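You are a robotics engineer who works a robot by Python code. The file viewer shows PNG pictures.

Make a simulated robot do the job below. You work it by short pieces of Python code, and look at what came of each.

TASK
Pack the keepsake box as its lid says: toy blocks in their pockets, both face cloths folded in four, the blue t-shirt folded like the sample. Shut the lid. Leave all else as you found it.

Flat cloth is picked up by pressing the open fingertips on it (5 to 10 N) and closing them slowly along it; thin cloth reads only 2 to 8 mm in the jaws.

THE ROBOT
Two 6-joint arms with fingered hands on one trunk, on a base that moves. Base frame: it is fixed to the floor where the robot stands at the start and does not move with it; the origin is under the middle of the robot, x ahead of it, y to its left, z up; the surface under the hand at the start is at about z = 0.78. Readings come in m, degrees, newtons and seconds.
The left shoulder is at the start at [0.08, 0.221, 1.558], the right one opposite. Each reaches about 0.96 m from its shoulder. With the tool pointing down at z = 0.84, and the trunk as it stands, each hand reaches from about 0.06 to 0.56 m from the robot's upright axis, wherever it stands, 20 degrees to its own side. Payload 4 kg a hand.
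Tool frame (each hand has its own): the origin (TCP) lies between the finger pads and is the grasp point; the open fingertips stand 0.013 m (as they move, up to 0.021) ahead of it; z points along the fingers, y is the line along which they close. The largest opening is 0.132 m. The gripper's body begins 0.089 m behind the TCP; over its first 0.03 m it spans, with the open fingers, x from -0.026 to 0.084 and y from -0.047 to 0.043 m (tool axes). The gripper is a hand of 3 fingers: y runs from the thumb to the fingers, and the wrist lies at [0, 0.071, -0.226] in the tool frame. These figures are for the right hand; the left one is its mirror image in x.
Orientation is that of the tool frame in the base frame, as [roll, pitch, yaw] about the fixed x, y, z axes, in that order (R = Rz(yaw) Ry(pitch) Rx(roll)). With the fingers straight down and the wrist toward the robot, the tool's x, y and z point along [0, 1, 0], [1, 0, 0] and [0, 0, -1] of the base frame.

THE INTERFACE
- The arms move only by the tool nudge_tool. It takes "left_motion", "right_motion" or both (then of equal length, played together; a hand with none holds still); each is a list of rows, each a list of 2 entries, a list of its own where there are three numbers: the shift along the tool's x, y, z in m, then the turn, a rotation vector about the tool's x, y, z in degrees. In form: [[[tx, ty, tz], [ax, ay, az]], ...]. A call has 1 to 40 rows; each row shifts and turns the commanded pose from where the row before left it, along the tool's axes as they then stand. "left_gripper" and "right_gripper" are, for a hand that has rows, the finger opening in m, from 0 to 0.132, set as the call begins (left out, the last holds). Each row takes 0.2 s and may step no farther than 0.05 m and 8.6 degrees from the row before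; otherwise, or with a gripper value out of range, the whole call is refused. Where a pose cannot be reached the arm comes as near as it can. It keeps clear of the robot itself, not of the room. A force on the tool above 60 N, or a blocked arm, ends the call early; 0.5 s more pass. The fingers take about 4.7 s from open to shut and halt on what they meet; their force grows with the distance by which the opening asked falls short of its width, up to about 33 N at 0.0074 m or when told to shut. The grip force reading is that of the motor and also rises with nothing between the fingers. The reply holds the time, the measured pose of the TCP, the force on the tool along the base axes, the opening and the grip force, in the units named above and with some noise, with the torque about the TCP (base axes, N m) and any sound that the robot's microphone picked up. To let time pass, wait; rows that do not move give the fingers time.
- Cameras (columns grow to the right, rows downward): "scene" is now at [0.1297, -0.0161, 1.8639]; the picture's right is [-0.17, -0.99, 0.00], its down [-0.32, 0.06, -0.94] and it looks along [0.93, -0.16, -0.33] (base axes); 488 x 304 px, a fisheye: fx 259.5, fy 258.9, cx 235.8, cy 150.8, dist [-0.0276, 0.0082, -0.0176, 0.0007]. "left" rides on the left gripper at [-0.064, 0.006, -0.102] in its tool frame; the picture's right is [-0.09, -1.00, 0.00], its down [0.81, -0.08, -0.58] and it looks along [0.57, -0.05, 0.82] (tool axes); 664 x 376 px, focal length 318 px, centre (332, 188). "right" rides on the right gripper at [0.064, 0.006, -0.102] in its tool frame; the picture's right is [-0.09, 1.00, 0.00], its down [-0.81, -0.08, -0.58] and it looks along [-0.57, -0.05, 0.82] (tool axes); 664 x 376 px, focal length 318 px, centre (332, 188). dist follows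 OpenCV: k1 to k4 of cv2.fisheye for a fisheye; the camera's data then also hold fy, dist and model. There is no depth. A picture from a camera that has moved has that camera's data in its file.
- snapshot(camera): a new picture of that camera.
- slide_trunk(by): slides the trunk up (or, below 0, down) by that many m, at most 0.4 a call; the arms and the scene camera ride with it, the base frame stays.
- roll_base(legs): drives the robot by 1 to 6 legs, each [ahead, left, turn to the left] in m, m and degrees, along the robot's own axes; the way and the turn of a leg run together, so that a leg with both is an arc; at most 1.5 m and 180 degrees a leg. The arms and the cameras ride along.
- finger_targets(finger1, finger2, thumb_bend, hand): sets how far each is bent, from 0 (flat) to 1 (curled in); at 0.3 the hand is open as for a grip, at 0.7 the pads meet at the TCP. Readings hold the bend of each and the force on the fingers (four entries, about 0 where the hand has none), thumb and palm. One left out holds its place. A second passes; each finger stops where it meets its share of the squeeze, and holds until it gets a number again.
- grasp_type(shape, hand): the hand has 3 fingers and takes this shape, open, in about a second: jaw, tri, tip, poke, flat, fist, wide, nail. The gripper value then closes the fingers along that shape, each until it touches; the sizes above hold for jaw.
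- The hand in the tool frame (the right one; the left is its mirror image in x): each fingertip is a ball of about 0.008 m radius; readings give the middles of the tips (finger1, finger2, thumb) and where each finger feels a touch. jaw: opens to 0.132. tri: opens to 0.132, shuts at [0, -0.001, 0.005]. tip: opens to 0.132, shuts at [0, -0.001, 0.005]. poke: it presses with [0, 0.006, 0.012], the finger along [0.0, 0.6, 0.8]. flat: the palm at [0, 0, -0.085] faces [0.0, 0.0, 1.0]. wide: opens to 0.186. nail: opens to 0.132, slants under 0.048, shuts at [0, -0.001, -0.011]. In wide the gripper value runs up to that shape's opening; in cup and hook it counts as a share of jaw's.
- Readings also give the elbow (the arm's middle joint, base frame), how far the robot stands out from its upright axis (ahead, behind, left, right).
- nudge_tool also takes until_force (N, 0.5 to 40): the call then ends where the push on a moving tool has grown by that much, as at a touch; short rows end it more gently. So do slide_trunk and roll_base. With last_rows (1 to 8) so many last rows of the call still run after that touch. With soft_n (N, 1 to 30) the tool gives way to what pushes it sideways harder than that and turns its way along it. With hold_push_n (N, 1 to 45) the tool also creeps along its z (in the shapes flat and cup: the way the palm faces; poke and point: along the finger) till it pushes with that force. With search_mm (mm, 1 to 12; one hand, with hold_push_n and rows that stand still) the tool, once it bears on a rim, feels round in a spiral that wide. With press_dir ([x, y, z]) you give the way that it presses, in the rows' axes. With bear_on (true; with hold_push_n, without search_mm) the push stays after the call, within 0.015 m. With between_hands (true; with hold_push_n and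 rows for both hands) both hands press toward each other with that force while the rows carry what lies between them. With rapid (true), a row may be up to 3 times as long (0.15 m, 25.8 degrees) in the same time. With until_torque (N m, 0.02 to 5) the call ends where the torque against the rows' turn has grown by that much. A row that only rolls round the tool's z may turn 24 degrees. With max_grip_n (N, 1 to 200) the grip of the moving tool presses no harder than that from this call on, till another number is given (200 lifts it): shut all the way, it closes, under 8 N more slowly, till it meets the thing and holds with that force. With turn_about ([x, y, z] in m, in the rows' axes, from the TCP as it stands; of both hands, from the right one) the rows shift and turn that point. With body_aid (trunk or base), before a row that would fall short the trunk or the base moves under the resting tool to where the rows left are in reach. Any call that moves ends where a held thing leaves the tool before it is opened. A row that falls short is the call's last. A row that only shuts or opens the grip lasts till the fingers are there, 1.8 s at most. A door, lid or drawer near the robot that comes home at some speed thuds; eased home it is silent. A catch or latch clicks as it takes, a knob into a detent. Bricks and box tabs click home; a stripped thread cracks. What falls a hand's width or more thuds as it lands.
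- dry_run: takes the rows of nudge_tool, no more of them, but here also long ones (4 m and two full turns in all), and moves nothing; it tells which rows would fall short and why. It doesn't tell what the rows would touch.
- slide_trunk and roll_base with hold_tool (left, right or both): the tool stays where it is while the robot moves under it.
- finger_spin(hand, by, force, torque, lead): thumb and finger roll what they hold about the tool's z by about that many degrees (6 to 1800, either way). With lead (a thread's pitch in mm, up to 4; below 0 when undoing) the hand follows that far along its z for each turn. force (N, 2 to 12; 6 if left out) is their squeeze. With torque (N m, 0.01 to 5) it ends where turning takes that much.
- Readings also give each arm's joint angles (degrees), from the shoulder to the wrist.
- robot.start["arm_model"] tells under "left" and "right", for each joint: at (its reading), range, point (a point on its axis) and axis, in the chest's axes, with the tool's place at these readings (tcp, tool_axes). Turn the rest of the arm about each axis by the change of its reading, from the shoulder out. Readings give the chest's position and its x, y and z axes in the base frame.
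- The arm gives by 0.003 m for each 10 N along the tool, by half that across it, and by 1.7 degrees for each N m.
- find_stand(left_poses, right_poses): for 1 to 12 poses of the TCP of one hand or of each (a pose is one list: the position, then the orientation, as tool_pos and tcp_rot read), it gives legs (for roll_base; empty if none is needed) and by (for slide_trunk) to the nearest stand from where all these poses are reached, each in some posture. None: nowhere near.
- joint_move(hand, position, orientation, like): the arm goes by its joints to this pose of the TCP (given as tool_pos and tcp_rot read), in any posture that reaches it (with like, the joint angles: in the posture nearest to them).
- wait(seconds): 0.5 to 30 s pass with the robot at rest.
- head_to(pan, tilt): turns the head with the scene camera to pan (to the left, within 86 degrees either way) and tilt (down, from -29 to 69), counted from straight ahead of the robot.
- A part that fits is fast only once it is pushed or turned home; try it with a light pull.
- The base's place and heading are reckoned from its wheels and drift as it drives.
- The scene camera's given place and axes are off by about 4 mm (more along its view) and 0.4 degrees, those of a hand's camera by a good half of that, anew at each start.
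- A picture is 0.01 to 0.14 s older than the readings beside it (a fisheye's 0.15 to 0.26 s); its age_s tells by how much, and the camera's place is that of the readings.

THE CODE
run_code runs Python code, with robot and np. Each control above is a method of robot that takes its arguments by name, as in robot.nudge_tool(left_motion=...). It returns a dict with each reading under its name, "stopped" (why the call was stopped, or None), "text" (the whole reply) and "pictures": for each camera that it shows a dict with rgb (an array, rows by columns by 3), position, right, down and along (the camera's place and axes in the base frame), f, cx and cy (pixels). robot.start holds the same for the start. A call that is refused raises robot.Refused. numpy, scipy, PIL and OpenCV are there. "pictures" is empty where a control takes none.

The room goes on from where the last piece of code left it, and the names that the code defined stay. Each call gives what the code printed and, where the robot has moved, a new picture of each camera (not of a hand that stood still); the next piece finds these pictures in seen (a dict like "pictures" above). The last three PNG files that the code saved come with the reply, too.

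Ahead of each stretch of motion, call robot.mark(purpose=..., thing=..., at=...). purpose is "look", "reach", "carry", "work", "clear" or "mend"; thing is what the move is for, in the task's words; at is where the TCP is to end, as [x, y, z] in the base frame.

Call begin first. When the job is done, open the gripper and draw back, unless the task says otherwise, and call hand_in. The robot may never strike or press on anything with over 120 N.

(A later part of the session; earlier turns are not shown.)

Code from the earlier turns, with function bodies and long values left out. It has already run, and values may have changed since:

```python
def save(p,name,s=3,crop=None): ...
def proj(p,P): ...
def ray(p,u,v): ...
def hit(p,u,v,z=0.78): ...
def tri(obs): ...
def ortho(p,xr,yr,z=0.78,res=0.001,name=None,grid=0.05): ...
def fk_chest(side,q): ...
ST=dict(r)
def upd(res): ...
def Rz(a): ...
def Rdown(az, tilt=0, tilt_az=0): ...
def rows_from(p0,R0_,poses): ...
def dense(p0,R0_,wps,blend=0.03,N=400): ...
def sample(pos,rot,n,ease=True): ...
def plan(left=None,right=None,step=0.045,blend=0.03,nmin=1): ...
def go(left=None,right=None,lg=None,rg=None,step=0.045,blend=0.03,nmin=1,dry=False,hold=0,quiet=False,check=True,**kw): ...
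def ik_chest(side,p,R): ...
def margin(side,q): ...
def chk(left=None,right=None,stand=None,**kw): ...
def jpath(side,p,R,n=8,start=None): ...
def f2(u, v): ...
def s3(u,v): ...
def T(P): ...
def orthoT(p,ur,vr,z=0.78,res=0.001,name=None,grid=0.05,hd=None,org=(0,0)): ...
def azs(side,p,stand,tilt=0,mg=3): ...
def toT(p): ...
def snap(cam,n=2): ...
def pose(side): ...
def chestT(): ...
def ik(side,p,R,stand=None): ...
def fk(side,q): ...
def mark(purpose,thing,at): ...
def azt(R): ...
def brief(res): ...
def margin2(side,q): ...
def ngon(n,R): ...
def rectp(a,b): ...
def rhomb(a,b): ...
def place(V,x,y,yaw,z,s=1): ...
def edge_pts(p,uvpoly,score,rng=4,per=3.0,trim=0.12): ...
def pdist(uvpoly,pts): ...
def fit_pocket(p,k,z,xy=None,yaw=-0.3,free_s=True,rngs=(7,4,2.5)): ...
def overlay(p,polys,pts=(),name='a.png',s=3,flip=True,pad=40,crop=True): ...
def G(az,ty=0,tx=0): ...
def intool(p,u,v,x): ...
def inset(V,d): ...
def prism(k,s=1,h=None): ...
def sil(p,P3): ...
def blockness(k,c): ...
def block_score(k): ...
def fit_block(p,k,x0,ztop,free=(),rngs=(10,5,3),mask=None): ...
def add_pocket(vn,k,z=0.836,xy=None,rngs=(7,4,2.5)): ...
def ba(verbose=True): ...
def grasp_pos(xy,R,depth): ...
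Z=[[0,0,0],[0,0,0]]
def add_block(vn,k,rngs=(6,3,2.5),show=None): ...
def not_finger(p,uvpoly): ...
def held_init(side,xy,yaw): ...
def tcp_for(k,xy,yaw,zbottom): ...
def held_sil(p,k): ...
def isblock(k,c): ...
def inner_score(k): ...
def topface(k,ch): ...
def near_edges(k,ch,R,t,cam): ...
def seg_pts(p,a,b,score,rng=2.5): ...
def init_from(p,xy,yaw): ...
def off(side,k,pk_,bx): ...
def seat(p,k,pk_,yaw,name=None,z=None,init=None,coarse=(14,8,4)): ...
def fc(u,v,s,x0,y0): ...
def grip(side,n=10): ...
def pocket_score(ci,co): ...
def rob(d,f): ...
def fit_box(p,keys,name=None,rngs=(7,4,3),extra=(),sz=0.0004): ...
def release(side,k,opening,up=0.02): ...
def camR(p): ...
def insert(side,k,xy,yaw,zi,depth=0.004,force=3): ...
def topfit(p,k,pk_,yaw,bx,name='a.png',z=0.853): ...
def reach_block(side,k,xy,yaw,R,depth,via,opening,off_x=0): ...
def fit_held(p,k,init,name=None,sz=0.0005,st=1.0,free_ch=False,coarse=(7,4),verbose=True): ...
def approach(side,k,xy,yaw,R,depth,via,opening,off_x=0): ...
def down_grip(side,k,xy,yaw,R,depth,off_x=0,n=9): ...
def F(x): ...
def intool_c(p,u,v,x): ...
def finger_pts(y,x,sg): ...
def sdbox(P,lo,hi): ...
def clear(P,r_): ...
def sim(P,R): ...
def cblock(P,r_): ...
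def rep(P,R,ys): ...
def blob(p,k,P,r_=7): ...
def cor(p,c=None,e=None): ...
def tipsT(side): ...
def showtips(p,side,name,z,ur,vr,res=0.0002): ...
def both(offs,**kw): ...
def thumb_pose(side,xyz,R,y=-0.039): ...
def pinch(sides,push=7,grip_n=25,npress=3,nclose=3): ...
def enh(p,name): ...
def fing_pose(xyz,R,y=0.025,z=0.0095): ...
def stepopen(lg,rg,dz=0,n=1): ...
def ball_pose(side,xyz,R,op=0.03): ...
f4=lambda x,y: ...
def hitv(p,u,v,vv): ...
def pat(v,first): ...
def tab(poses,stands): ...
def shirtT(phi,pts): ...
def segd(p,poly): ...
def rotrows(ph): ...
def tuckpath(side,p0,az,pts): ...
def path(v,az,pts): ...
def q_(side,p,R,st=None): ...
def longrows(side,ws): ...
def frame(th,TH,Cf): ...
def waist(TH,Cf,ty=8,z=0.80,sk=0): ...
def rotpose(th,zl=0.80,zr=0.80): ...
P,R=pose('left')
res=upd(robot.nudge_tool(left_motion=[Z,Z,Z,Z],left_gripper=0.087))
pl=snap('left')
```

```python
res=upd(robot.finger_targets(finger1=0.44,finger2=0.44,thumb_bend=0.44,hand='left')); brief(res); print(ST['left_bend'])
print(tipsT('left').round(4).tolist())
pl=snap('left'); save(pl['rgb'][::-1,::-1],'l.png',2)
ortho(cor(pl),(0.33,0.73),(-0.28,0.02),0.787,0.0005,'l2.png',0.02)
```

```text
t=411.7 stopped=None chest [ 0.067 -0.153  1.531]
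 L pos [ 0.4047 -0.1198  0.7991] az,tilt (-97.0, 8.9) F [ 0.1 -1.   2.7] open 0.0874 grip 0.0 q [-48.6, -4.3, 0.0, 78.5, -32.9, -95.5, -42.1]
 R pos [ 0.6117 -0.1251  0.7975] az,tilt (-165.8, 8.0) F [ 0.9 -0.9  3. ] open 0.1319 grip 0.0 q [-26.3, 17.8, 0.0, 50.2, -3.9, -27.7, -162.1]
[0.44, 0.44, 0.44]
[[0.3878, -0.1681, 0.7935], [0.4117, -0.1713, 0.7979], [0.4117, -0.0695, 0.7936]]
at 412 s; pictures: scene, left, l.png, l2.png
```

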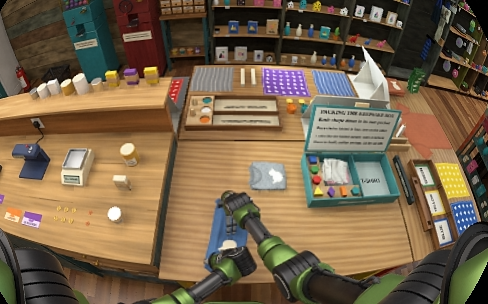

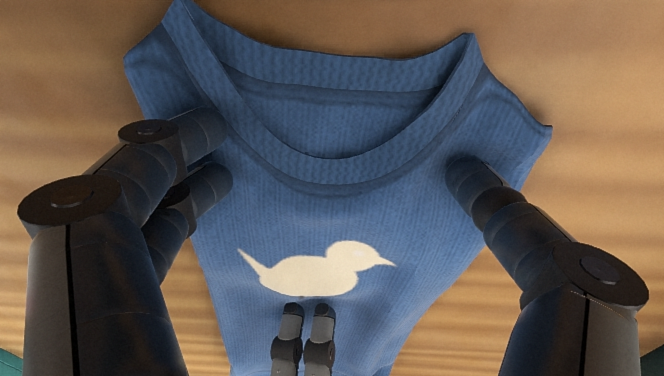

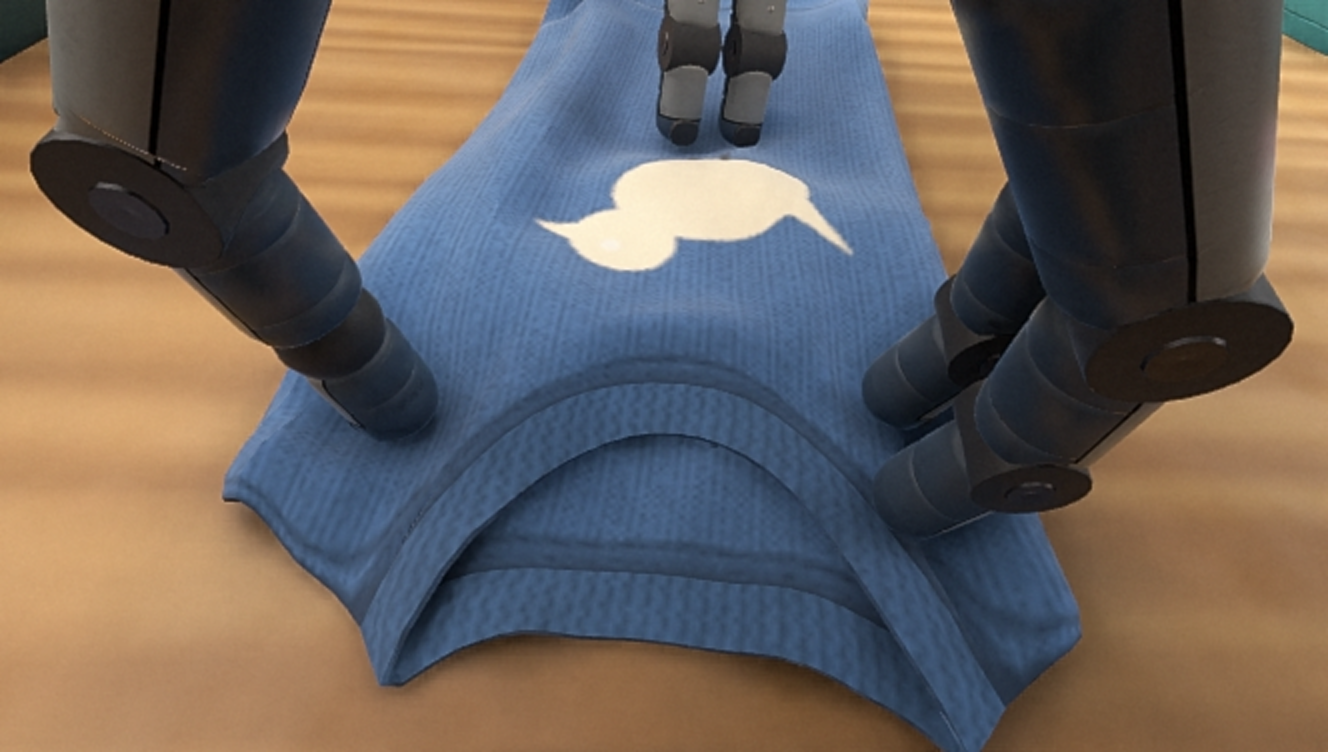

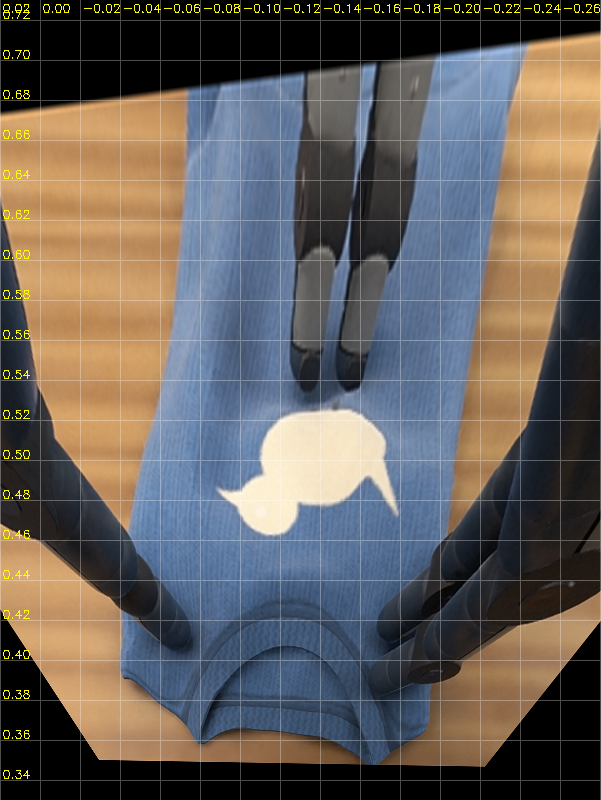

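```python
PL,RL=pose('left'); PR,RR=pose('right')
AZ=172.6; wL=np.array([0.531,-0.086,0.808]); wR=np.array([0.519,-0.178,0.808])
Lw=[(PL+[0,0.003,0.035],G(-102,9)),(np.array([0.455,-0.075,0.84]),G(-145,8)),(wL+[0,0,0.025],G(AZ,8)),(wL,G(AZ,8))]
Rw=[(PR+[0,-0.003,0.035],G(192,-8)),(np.array([0.585,-0.175,0.84]),G(183,-8)),(wR+[0,0,0.025],G(AZ,-8)),(wR,G(AZ,-8))]
go(Lw,Rw,step=0.02,blend=0.02,dry=True); chk(Lw,Rw,step=0.02,blend=0.02)
```

```text
28 rows: every row is in reach
left fingertips at the last pose, as now bent (base frame): [[0.48, 0.088, 0.8], [0.484, 0.065, 0.805], [0.581, 0.096, 0.804]]
right fingertips at the last pose, as now bent (base frame): [[0.478, -0.03, 0.799], [0.474, -0.007, 0.803], [0.622, 0.01, 0.803]]
left margins [18, 17, 18, 21, 23, 26, 29, 32, 35, 38, 41, 45, 48, 51, 53, 54, 54, 55, 53, 47, 41, 35, 29, 22, 15, 8, 8, 8] end [ -19.   -2.    0.   78.   -3.  -35. -163.]
right margins [9, 10, 10, 11, 11, 12, 13, 15, 16, 17, 18, 19, 21, 23, 24, 27, 29, 31, 33, 36, 38, 40, 43, 44, 45, 46, 46, 47] end [ -30.   -2.    0.   77.  -27.  -41. -125.]
at 412 s; pictures: scene
```

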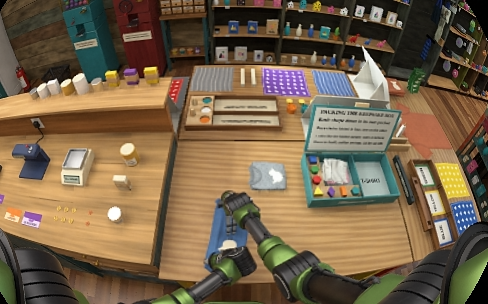

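```python
mark('reach','blue t-shirt',[0.525,-0.132,0.808])
go([(PL+[0,0.001,0.022],RL)],[(PR+[0,-0.001,0.022],RR)],step=0.012,quiet=True)
go(Lw,Rw,lg=0.038,rg=0.038,step=0.022,blend=0.02)
print(tipsT('left').round(4).tolist(),tipsT('right').round(4).tolist())
ps=snap('scene',4); ortho(cor(ps),(0.30,0.76),(-0.40,0.15),0.788,0.0006,'s.png',0.05)
pl=snap('left'); pr=snap('right')
ortho(cor(pl),(0.33,0.73),(-0.28,0.02),0.787,0.0005,'l.png',0.02)
ortho(cor(pr),(0.33,0.73),(-0.28,0.02),0.787,0.0005,'r.png',0.02)
```

```text
t=418.3 stopped=None chest [ 0.067 -0.153  1.531]
 L pos [ 0.531  -0.0859  0.8082] az,tilt (172.5, 7.9) F [-0.3 -0.2  0.8] open 0.0374 grip 0.1 q [-19.7, -3.0, 0.0, 78.5, -3.1, -35.1, -163.1]
 R pos [ 0.5192 -0.1781  0.8082] az,tilt (172.6, 8.1) F [ 0.3 -0.8  0.9] open 0.0395 grip 0.1 q [-30.0, -2.1, 0.0, 77.6, -27.5, -41.6, -124.3]
[[0.5058, -0.0705, 0.8016], [0.5021, -0.0949, 0.8047], [0.5586, -0.0896, 0.8042]] [[0.4915, -0.1854, 0.8016], [0.4939, -0.1616, 0.8045], [0.5471, -0.1813, 0.8042]]
at 418 s; pictures: scene, right, left, s.png, l.png, r.png
```

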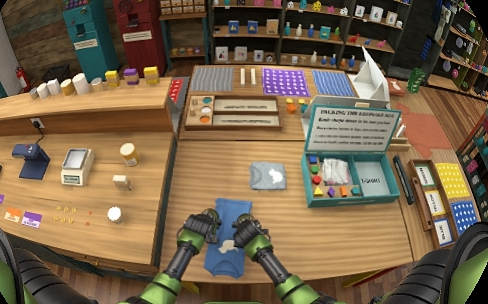

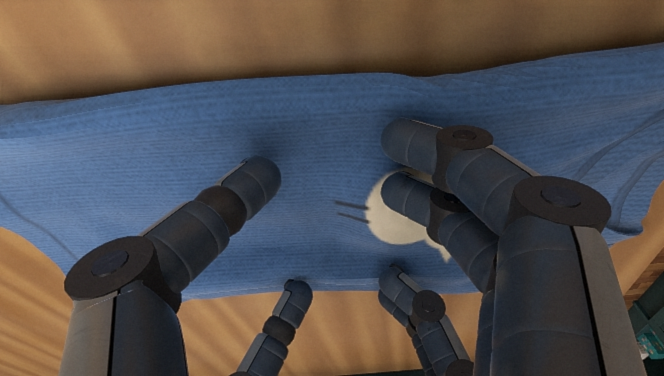

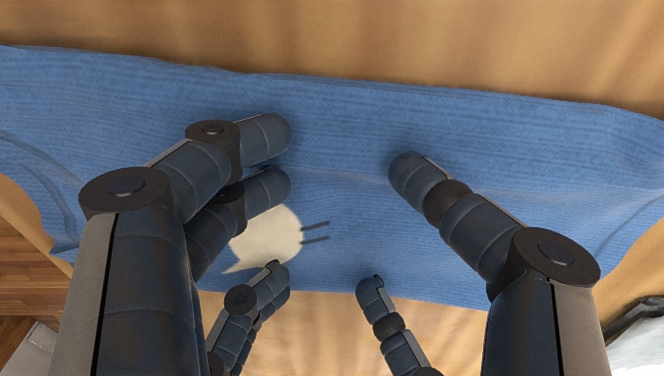

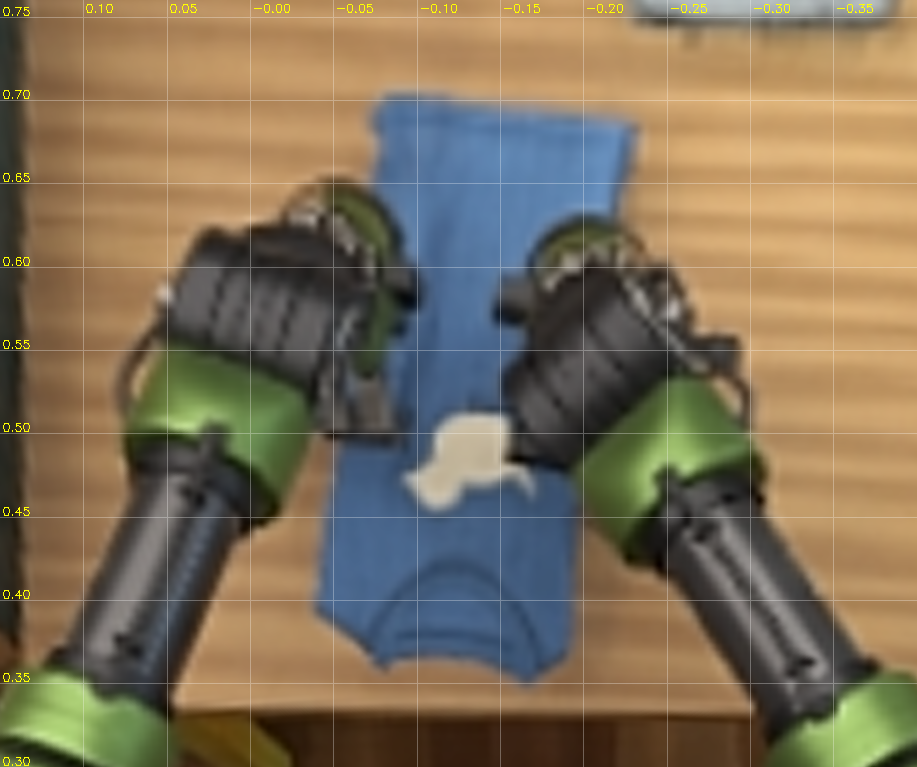

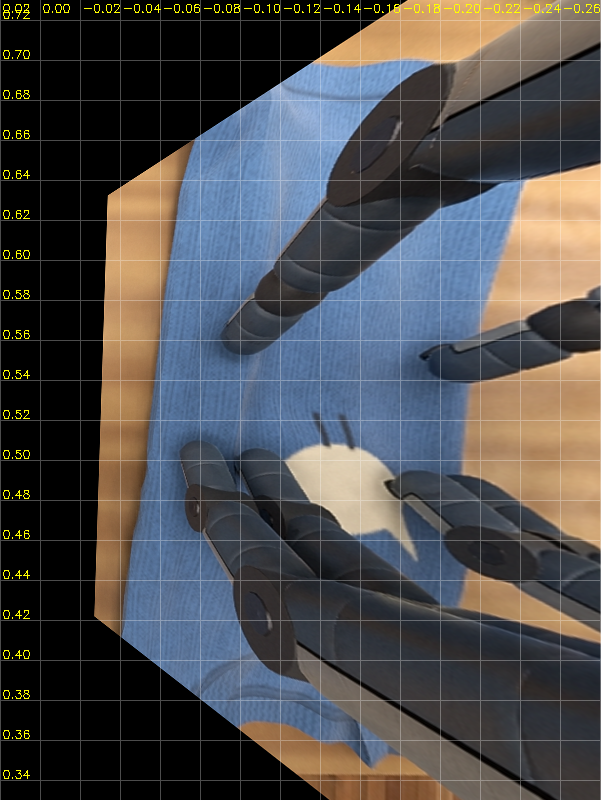

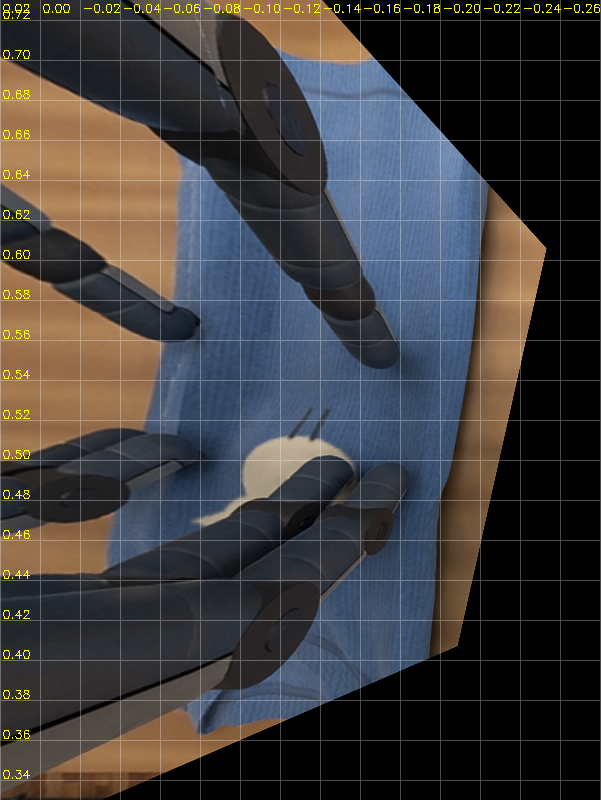

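```python
VC=-0.8215
def lay(u,z,tx,ty=8,az=180,vc=VC): return (np.array([u,vc+0.046,z]),G(az,ty,tx)),(np.array([u,vc-0.046,z]),G(az,-ty,tx))
pts=[(0.60,0.985,0),(0.70,0.965,0),(0.78,0.91,5),(0.825,0.85,12),(0.843,0.815,18),(0.83,0.88,18)]
for st in [(0.137,-0.76,0,1.42),(0.137,-0.82,0,1.42),(0.137,-0.82,0,1.47),(0.137,-0.82,0,1.37),(0.10,-0.82,0,1.40),(0.07,-0.82,0,1.35)]:
    print(st)
    for p in pts:
        l,r=lay(*p); print('   ',p,q_('left',*l,st),q_('right',*r,st))
```

```text
(0.137, -0.76, 0, 1.42)
    (0.6, 0.985, 0) (23, [-33.0, 5.0, 0.0, 118.0, -15.0, -86.0, -148.0]) (8, [-14.0, -2.0, 0.0, 127.0, -3.0, -84.0, -164.0])
    (0.7, 0.965, 0) (19, [-26.0, 16.0, 0.0, 100.0, -11.0, -77.0, -152.0]) (5, [-11.0, 11.0, 0.0, 108.0, -1.0, -78.0, -166.0])
    (0.78, 0.91, 5) (20, [-23.0, 22.0, 0.0, 80.0, -12.0, -59.0, -152.0]) (4, [-10.0, 17.0, 0.0, 88.0, -1.0, -60.0, -168.0])
    (0.825, 0.85, 12) (25, [-22.0, 26.0, 0.0, 63.0, -19.0, -39.0, -146.0]) (4, [-9.0, 19.0, 0.0, 72.0, -2.0, -39.0, -168.0])
    (0.843, 0.815, 18) (38, [-22.0, 27.0, 0.0, 52.0, -32.0, -25.0, -134.0]) (6, [-9.0, 20.0, 0.0, 63.0, -4.0, -25.0, -166.0])
    (0.83, 0.88, 18) (27, [-23.0, 23.0, 0.0, 70.0, -22.0, -38.0, -145.0]) (4, [-10.0, 17.0, 0.0, 79.0, -3.0, -38.0, -167.0])
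(0.137, -0.82, 0, 1.42)
    (0.6, 0.985, 0) (16, [-25.0, 1.0, 0.0, 123.0, -10.0, -85.0, -155.0]) (16, [-24.0, 1.0, 0.0, 123.0, -9.0, -85.0, -156.0])
    (0.7, 0.965, 0) (13, [-19.0, 13.0, 0.0, 105.0, -6.0, -77.0, -159.0]) (12, [-19.0, 13.0, 0.0, 105.0, -6.0, -77.0, -159.0])
    (0.78, 0.91, 5) (12, [-17.0, 19.0, 0.0, 85.0, -7.0, -59.0, -159.0]) (12, [-17.0, 19.0, 0.0, 85.0, -7.0, -59.0, -160.0])
    (0.825, 0.85, 12) (15, [-16.0, 22.0, 0.0, 69.0, -11.0, -39.0, -156.0]) (14, [-16.0, 22.0, 0.0, 69.0, -10.0, -39.0, -157.0])
    (0.843, 0.815, 18) (22, [-16.0, 23.0, 0.0, 59.0, -19.0, -25.0, -149.0]) (21, [-16.0, 23.0, 0.0, 59.0, -18.0, -25.0, -150.0])
    (0.83, 0.88, 18) (16, [-17.0, 19.0, 0.0, 76.0, -13.0, -38.0, -155.0]) (16, [-16.0, 19.0, 0.0, 76.0, -13.0, -38.0, -156.0])
(0.137, -0.82, 0, 1.47)
    (0.6, 0.985, 0) (18, [-25.0, -2.0, 0.0, 118.0, -10.0, -76.0, -154.0]) (17, [-24.0, -2.0, 0.0, 118.0, -10.0, -76.0, -154.0])
    (0.7, 0.965, 0) (14, [-19.0, 11.0, 0.0, 99.0, -7.0, -70.0, -158.0]) (13, [-19.0, 10.0, 0.0, 99.0, -6.0, -70.0, -158.0])
    (0.78, 0.91, 5) (13, [-17.0, 18.0, 0.0, 78.0, -8.0, -51.0, -158.0]) (13, [-17.0, 18.0, 0.0, 78.0, -7.0, -51.0, -159.0])
    (0.825, 0.85, 12) (19, [-16.0, 24.0, 0.0, 58.0, -14.0, -30.0, -153.0]) (18, [-16.0, 23.0, 0.0, 58.0, -13.0, -30.0, -154.0])
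    (0.843, 0.815, 18) (37, [-16.0, 27.0, 0.0, 43.0, -32.0, -15.0, -135.0]) (35, [-16.0, 27.0, 0.0, 44.0, -31.0, -15.0, -136.0])
    (0.83, 0.88, 18) (20, [-17.0, 20.0, 0.0, 66.0, -17.0, -29.0, -151.0]) (20, [-16.0, 20.0, 0.0, 66.0, -16.0, -29.0, -152.0])
(0.137, -0.82, 0, 1.37)
    (0.6, 0.985, 0) (15, [-25.0, 5.0, 0.0, 128.0, -10.0, -94.0, -157.0]) (14, [-24.0, 5.0, 0.0, 128.0, -9.0, -94.0, -157.0])
    (0.7, 0.965, 0) (12, [-19.0, 16.0, 0.0, 109.0, -6.0, -85.0, -160.0]) (11, [-19.0, 16.0, 0.0, 109.0, -6.0, -85.0, -160.0])
    (0.78, 0.91, 5) (11, [-17.0, 21.0, 0.0, 91.0, -6.0, -67.0, -160.0]) (11, [-17.0, 21.0, 0.0, 91.0, -6.0, -67.0, -161.0])
    (0.825, 0.85, 12) (13, [-16.0, 22.0, 0.0, 77.0, -9.0, -47.0, -159.0]) (12, [-16.0, 22.0, 0.0, 78.0, -9.0, -47.0, -159.0])
    (0.843, 0.815, 18) (17, [-16.0, 21.0, 0.0, 70.0, -14.0, -34.0, -154.0]) (16, [-16.0, 21.0, 0.0, 70.0, -13.0, -34.0, -155.0])
    (0.83, 0.88, 18) (14, [-17.0, 19.0, 0.0, 83.0, -11.0, -46.0, -158.0]) (13, [-16.0, 19.0, 0.0, 84.0, -11.0, -46.0, -158.0])
(0.1, -0.82, 0, 1.4)
    (0.6, 0.985, 0) (14, [-22.0, 7.0, 0.0, 119.0, -8.0, -87.0, -157.0]) (14, [-22.0, 7.0, 0.0, 119.0, -8.0, -87.0, -158.0])
    (0.7, 0.965, 0) (11, [-18.0, 19.0, 0.0, 99.0, -5.0, -78.0, -160.0]) (11, [-17.0, 19.0, 0.0, 100.0, -5.0, -78.0, -161.0])
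    (0.78, 0.91, 5) (11, [-16.0, 25.0, 0.0, 79.0, -6.0, -59.0, -161.0]) (10, [-15.0, 25.0, 0.0, 79.0, -6.0, -59.0, -161.0])
    (0.825, 0.85, 12) (13, [-15.0, 28.0, 0.0, 62.0, -9.0, -39.0, -158.0]) (13, [-15.0, 28.0, 0.0, 62.0, -9.0, -39.0, -159.0])
    (0.843, 0.815, 18) (20, [-15.0, 30.0, 0.0, 52.0, -17.0, -24.0, -151.0]) (19, [-15.0, 29.0, 0.0, 52.0, -16.0, -24.0, -152.0])
    (0.83, 0.88, 18) (14, [-16.0, 25.0, 0.0, 70.0, -12.0, -38.0, -157.0]) (14, [-15.0, 25.0, 0.0, 70.0, -11.0, -38.0, -158.0])
(0.07, -0.82, 0, 1.35)
    (0.6, 0.985, 0) (12, [-21.0, 15.0, 0.0, 118.0, -7.0, -94.0, -159.0]) (12, [-20.0, 15.0, 0.0, 118.0, -7.0, -94.0, -160.0])
    (0.7, 0.965, 0) (10, [-17.0, 26.0, 0.0, 97.0, -5.0, -83.0, -161.0]) (10, [-16.0, 26.0, 0.0, 97.0, -4.0, -83.0, -162.0])
    (0.78, 0.91, 5) (9, [-15.0, 31.0, 0.0, 77.0, -5.0, -64.0, -162.0]) (9, [-15.0, 31.0, 0.0, 78.0, -5.0, -64.0, -162.0])
    (0.825, 0.85, 12) (11, [-14.0, 33.0, 0.0, 62.0, -8.0, -43.0, -160.0]) (11, [-14.0, 33.0, 0.0, 62.0, -7.0, -43.0, -161.0])
    (0.843, 0.815, 18) (15, [-14.0, 34.0, 0.0, 53.0, -13.0, -29.0, -156.0]) (15, [-14.0, 34.0, 0.0, 53.0, -12.0, -30.0, -157.0])
    (0.83, 0.88, 18) (12, [-15.0, 31.0, 0.0, 69.0, -10.0, -42.0, -160.0]) (11, [-14.0, 30.0, 0.0, 70.0, -9.0, -42.0, -160.0])
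at 418 s; pictures: none, as the robot has not moved
```

```python
mark('work','blue t-shirt',[0.525,-0.132,0.80])
go([(wL+[0,0,-0.008],G(AZ,8,-1))],[(wR+[0,0,-0.008],G(AZ,-8,-1))],step=0.008,quiet=True)
pinch(('left','right'),7,npress=4)
pl=snap('left'); pr=snap('right')
save(pl['rgb'][::-1,::-1],'l.png',2); save(pr['rgb'][::-1,::-1],'r.png',2)
```

```text
t=420.4 stopped=None chest [ 0.065 -0.153  1.531]
 L pos [ 0.5315 -0.0866  0.7987] az,tilt (172.5, 7.9) F [0.  0.7 5.8] open 0.0378 grip 0.0 q [-19.7, -1.9, 0.0, 75.6, -3.0, -33.9, -163.2]
 R pos [ 0.5194 -0.1776  0.7986] az,tilt (172.6, 8.0) F [ 0.1 -1.4  7. ] open 0.0369 grip 0.0 q [-29.7, -0.9, 0.0, 74.6, -27.1, -40.7, -124.3]
t=423.0 stopped=None chest [ 0.066 -0.153  1.531]
 L pos [ 0.5324 -0.0873  0.7986] az,tilt (172.5, 8.0) F [ 0.6 -1.   5.4] open 0.0000 grip 25.1 q [-19.7, -1.8, 0.0, 75.6, -3.0, -33.7, -163.1]
 R pos [ 0.5196 -0.1771  0.7988] az,tilt (172.6, 8.1) F [ 1.3 -0.3  5.2] open 0.0000 grip 24.4 q [-29.7, -1.0, 0.0, 74.7, -27.1, -40.5, -124.2]
left [[-0.0117, 0.0106, 0.0054], [0.0125, 0.007, 0.0058], [0.0004, -0.0079, 0.0044]] [0.69, 0.7, 0.7]
right [[0.0119, 0.0126, 0.0044], [-0.012, 0.0103, 0.0065], [0.0007, -0.0078, 0.0042]] [0.68, 0.68, 0.7]
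at 423 s; pictures: scene, right, left, l.png, r.png
```

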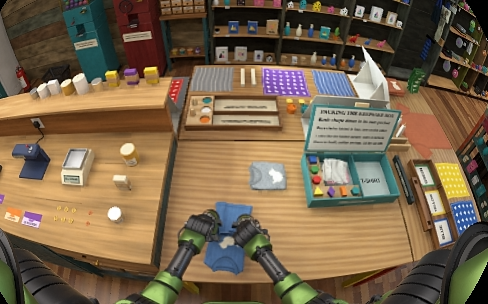

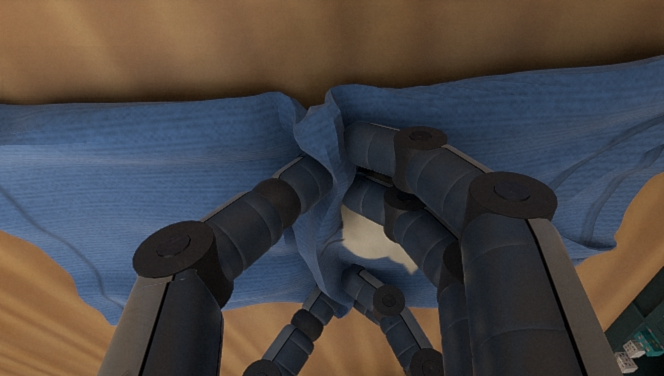

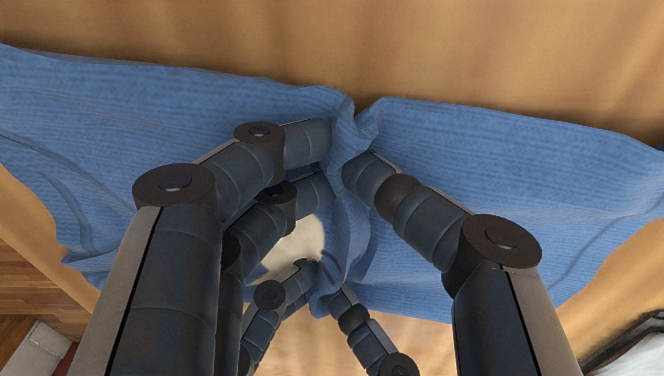

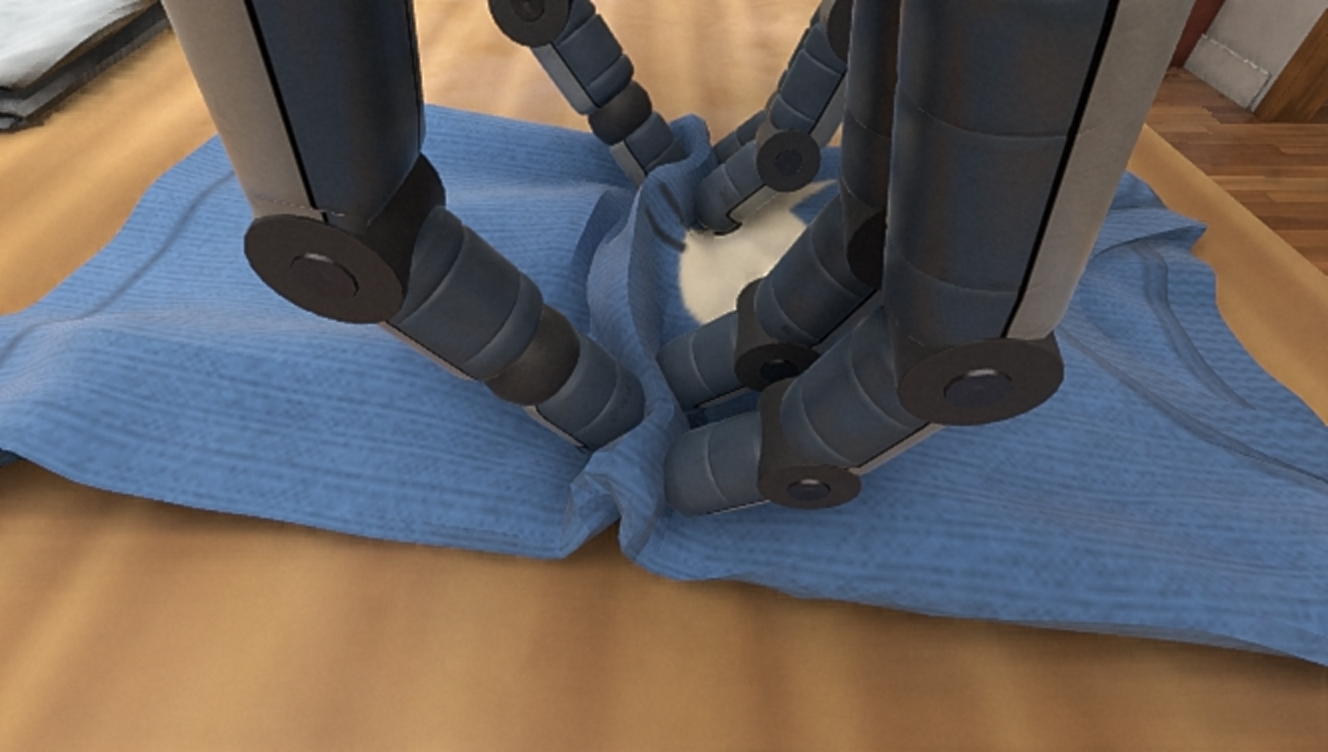

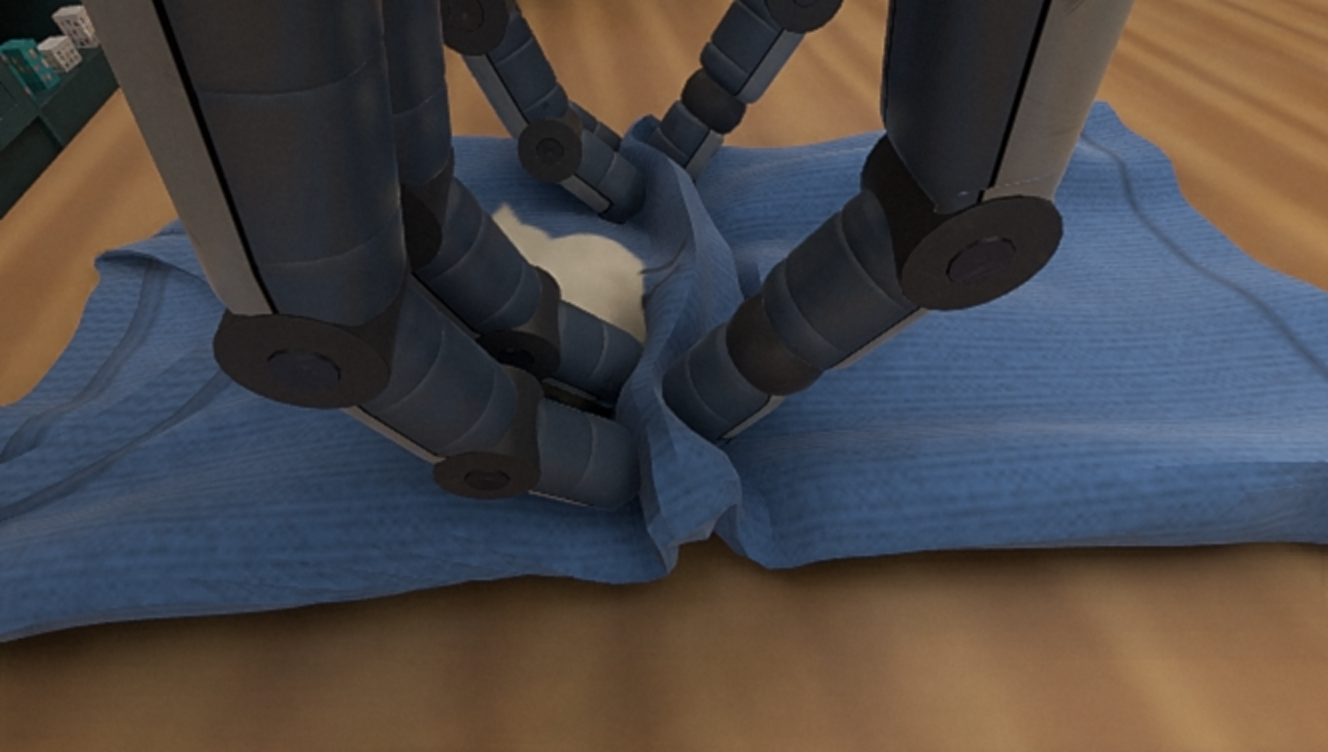

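```python
PL,_=pose('left'); PR,_=pose('right'); C0=(PL+PR)/2; HS=np.linalg.norm((PL-PR)[:2])/2; print(C0,HS,np.degrees(np.arctan2(*(PL-PR)[[0,1]])))
def pair(c,az,tx=0,hs=None,ty=8,la=None):
    hs=hs or HS; a=np.radians((la if la is not None else az)-90); e=np.array([np.cos(a),np.sin(a),0]); c=np.array(c,float)
    return (c+hs*e,G(az,ty,tx)),(c-hs*e,G(az,-ty,tx))
dcol=np.array([-0.9917,0.129,0])
W=[pair([*(C0+s*dcol)[:2],z],az) for s,z,az in [(0.005,0.83,172.3),(0.024,0.87,172.3),(0.055,0.91,172.5),(0.075,0.945,175),(0.075,0.985,180)]]
go([w[0] for w in W],[w[1] for w in W],step=0.016,blend=0.02,dry=True); chk([w[0] for w in W],[w[1] for w in W],step=0.016,blend=0.02)
mark('carry','blue t-shirt',[0.452,-0.122,0.985])
go([w[0] for w in W],[w[1] for w in W],step=0.016,blend=0.02,hold=2)
ps=snap('scene',4); save(ps,'s.png',6,crop=(150,190,330,304))
pl=snap('left'); pr=snap('right')
save(pl['rgb'][::-1,::-1],'l.png',2); save(pr['rgb'][::-1,::-1],'r.png',2)
```

```text
[ 0.52603744 -0.13219551  0.7987    ] 0.045396723450046486 8.093555368461931
15 rows: every row is in reach
left fingertips at the last pose, as now bent (base frame): [[0.438, 0.078, 0.976], [0.449, 0.057, 0.979], [0.46, 0.073, 0.979]]
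right fingertips at the last pose, as now bent (base frame): [[0.473, -0.03, 0.975], [0.467, -0.007, 0.978], [0.487, -0.013, 0.978]]
left margins [8, 8, 8, 8, 8, 8, 9, 9, 10, 12, 14, 16, 18, 20, 21] end [ -25.  -17.    0.  121.  -11.  -65. -151.]
right margins [46, 46, 45, 44, 44, 44, 44, 44, 43, 40, 37, 34, 32, 30, 29] end [ -36.  -13.    0.  117.  -18.  -68. -140.]
t=426.8 stopped=None chest [ 0.066 -0.153  1.531]
 L pos [ 0.4509 -0.0764  0.9822] az,tilt (-179.9, 8.0) F [ 0.3 -0.2  0.5] open 0.0000 grip 24.1 q [-25.6, -17.8, 0.0, 121.5, -11.3, -65.1, -150.3]
 R pos [ 0.451  -0.1677  0.9821] az,tilt (179.9, 7.7) F [ 0.1 -1.2 -0.2] open 0.0000 grip 25.0 q [-36.8, -13.1, 0.0, 117.5, -19.2, -68.4, -138.8]
at 428 s; pictures: scene, right, left, s.png, l.png, r.png
```

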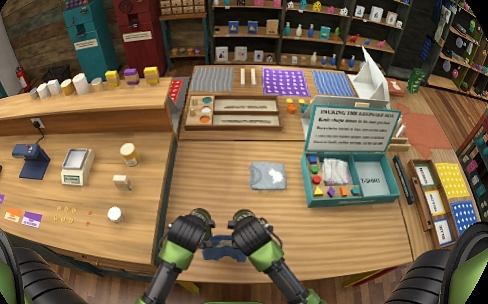

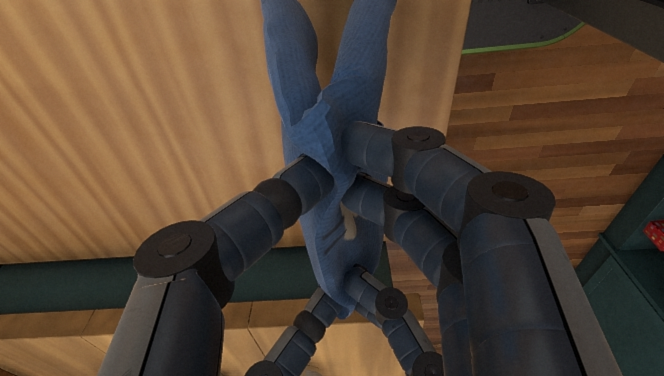

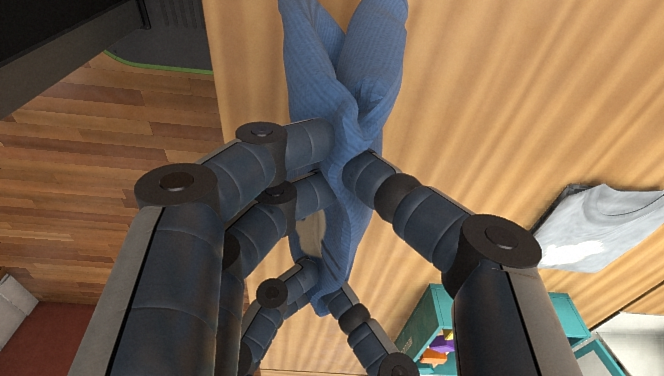

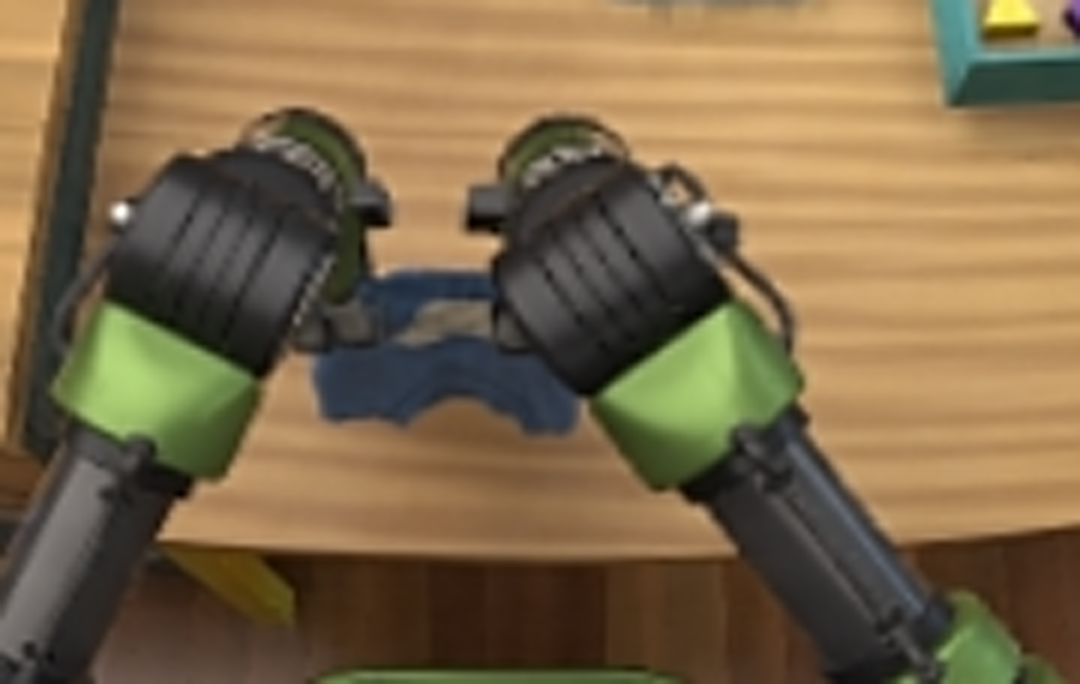

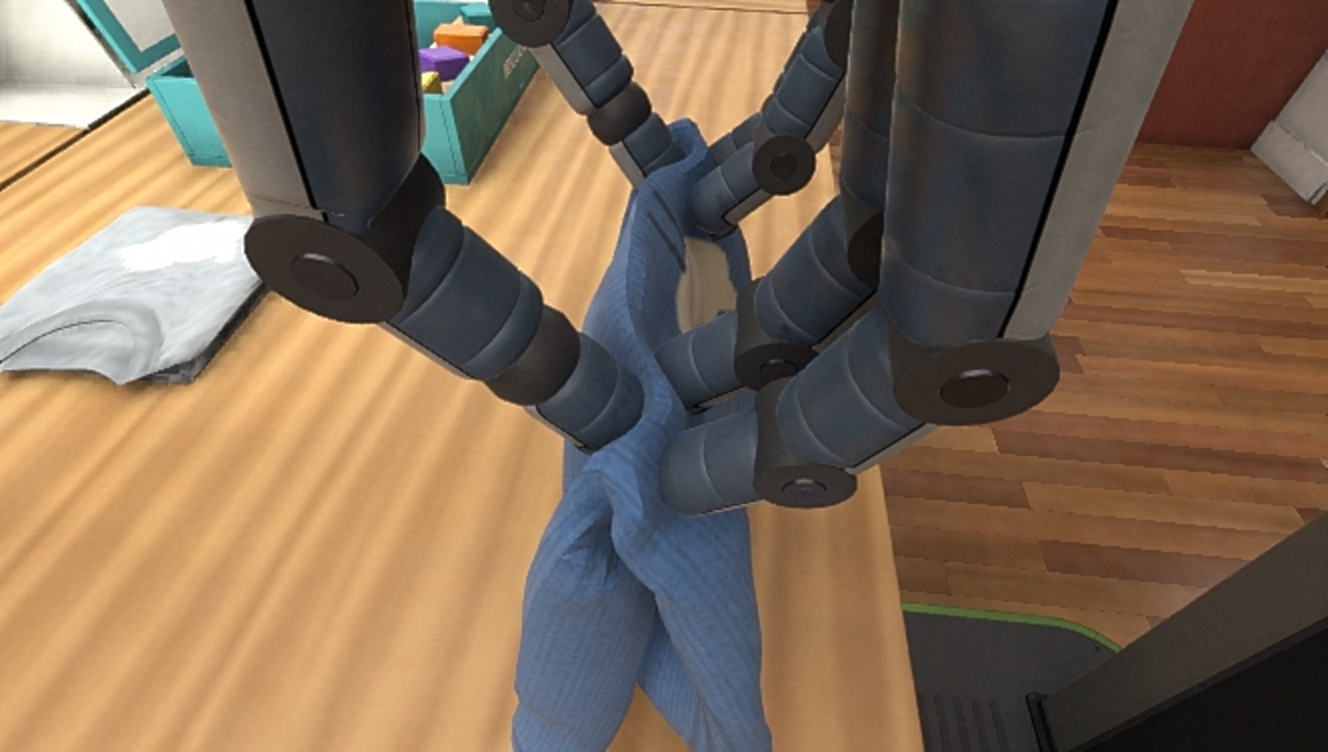

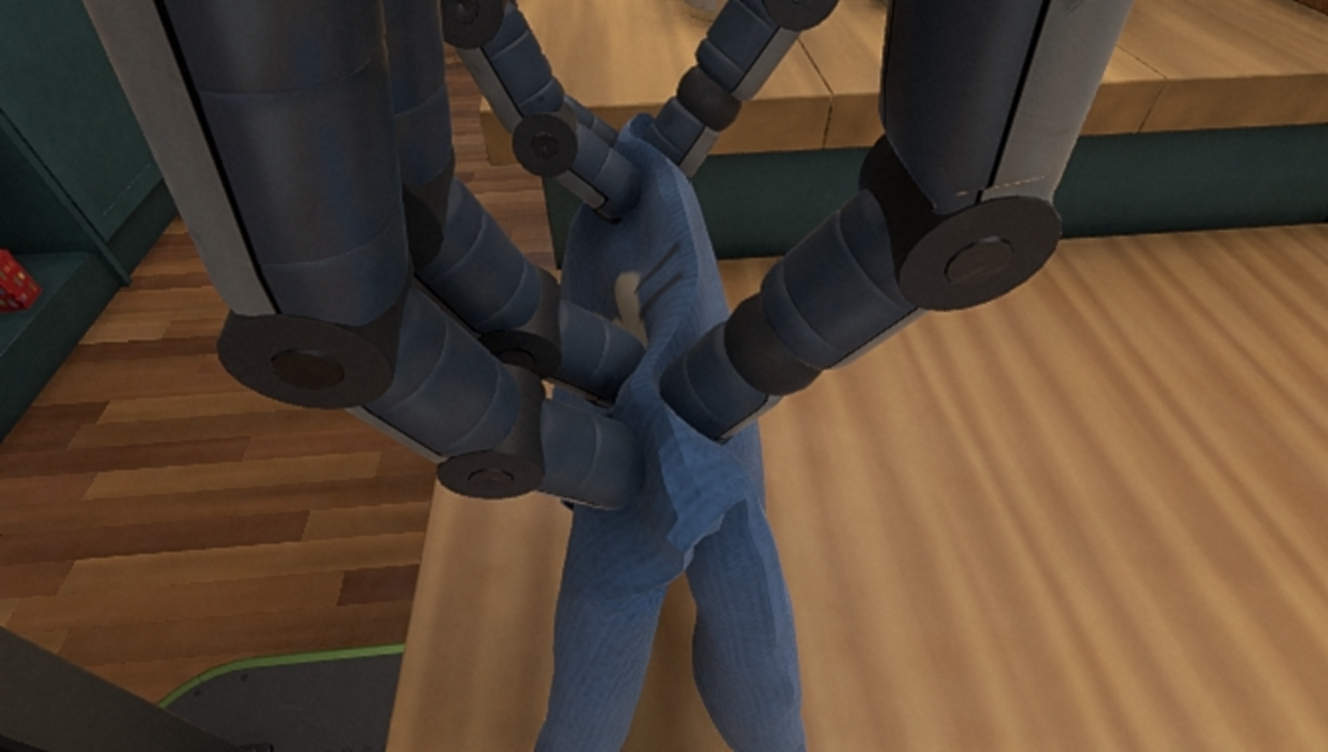

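```python
ps=snap('scene',8)
ortho(cor(ps),(0.36,0.56),(-0.30,0.05),0.84,0.0003,'s.png',0.02)
```

```text
at 428 s; pictures: s.png
```

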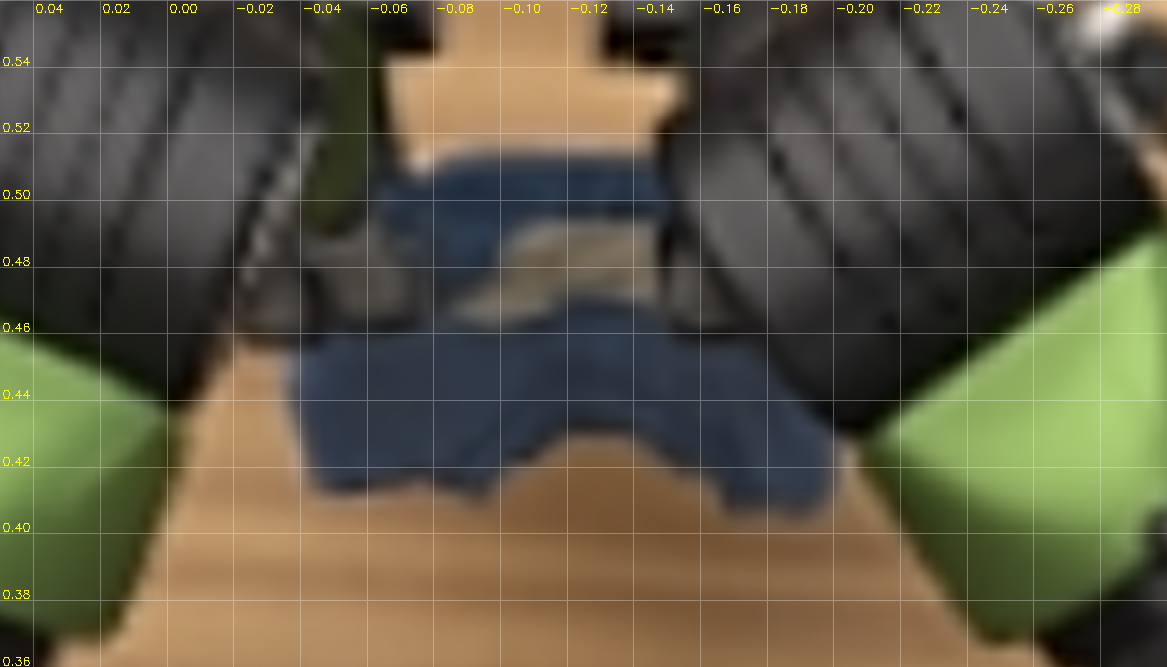

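```python
mark('carry','blue t-shirt',[0.515,-0.78,0.982])
res=upd(robot.roll_base(legs=[[0.064,-0.68,0]])); brief(res); print(chestT()[0],chestT()[1].as_euler('zyx',degrees=True))
ps=snap('scene',8); save(ps,'s0.png',3)
ortho(cor(ps),(0.58,0.98),(-1.0,-0.42),0.856,0.0005,'s.png',0.02)
pl=snap('left'); pr=snap('right')
save(np.vstack([pl['rgb'][::-1,::-1],pr['rgb'][::-1,::-1]]),'l.png',1.5)
```

```text
t=435.7 stopped=stopped in leg 1: the robot was blocked (the scanner: something stands in the base's way); the commanded pose is now the measured one chest [ 0.119 -0.738  1.531]
 L pos [ 0.5049 -0.6624  0.9826] az,tilt (180.0, 8.1) F [0.1 0.2 0.2] open 0.0000 grip 25.2 q [-25.7, -17.9, 0.0, 121.6, -11.5, -64.7, -150.2]
 R pos [ 0.5046 -0.7534  0.9817] az,tilt (179.8, 7.7) F [ 0.9 -0.8  0.8] open 0.0000 grip 25.2 q [-36.8, -13.1, 0.0, 117.4, -19.2, -68.3, -138.8]
[ 0.11920193 -0.73827466  1.5312    ] [ 0.05453648  0.05673253 -0.00557801]
at 436 s; pictures: scene, right, left, s0.png, s.png, l.png
```

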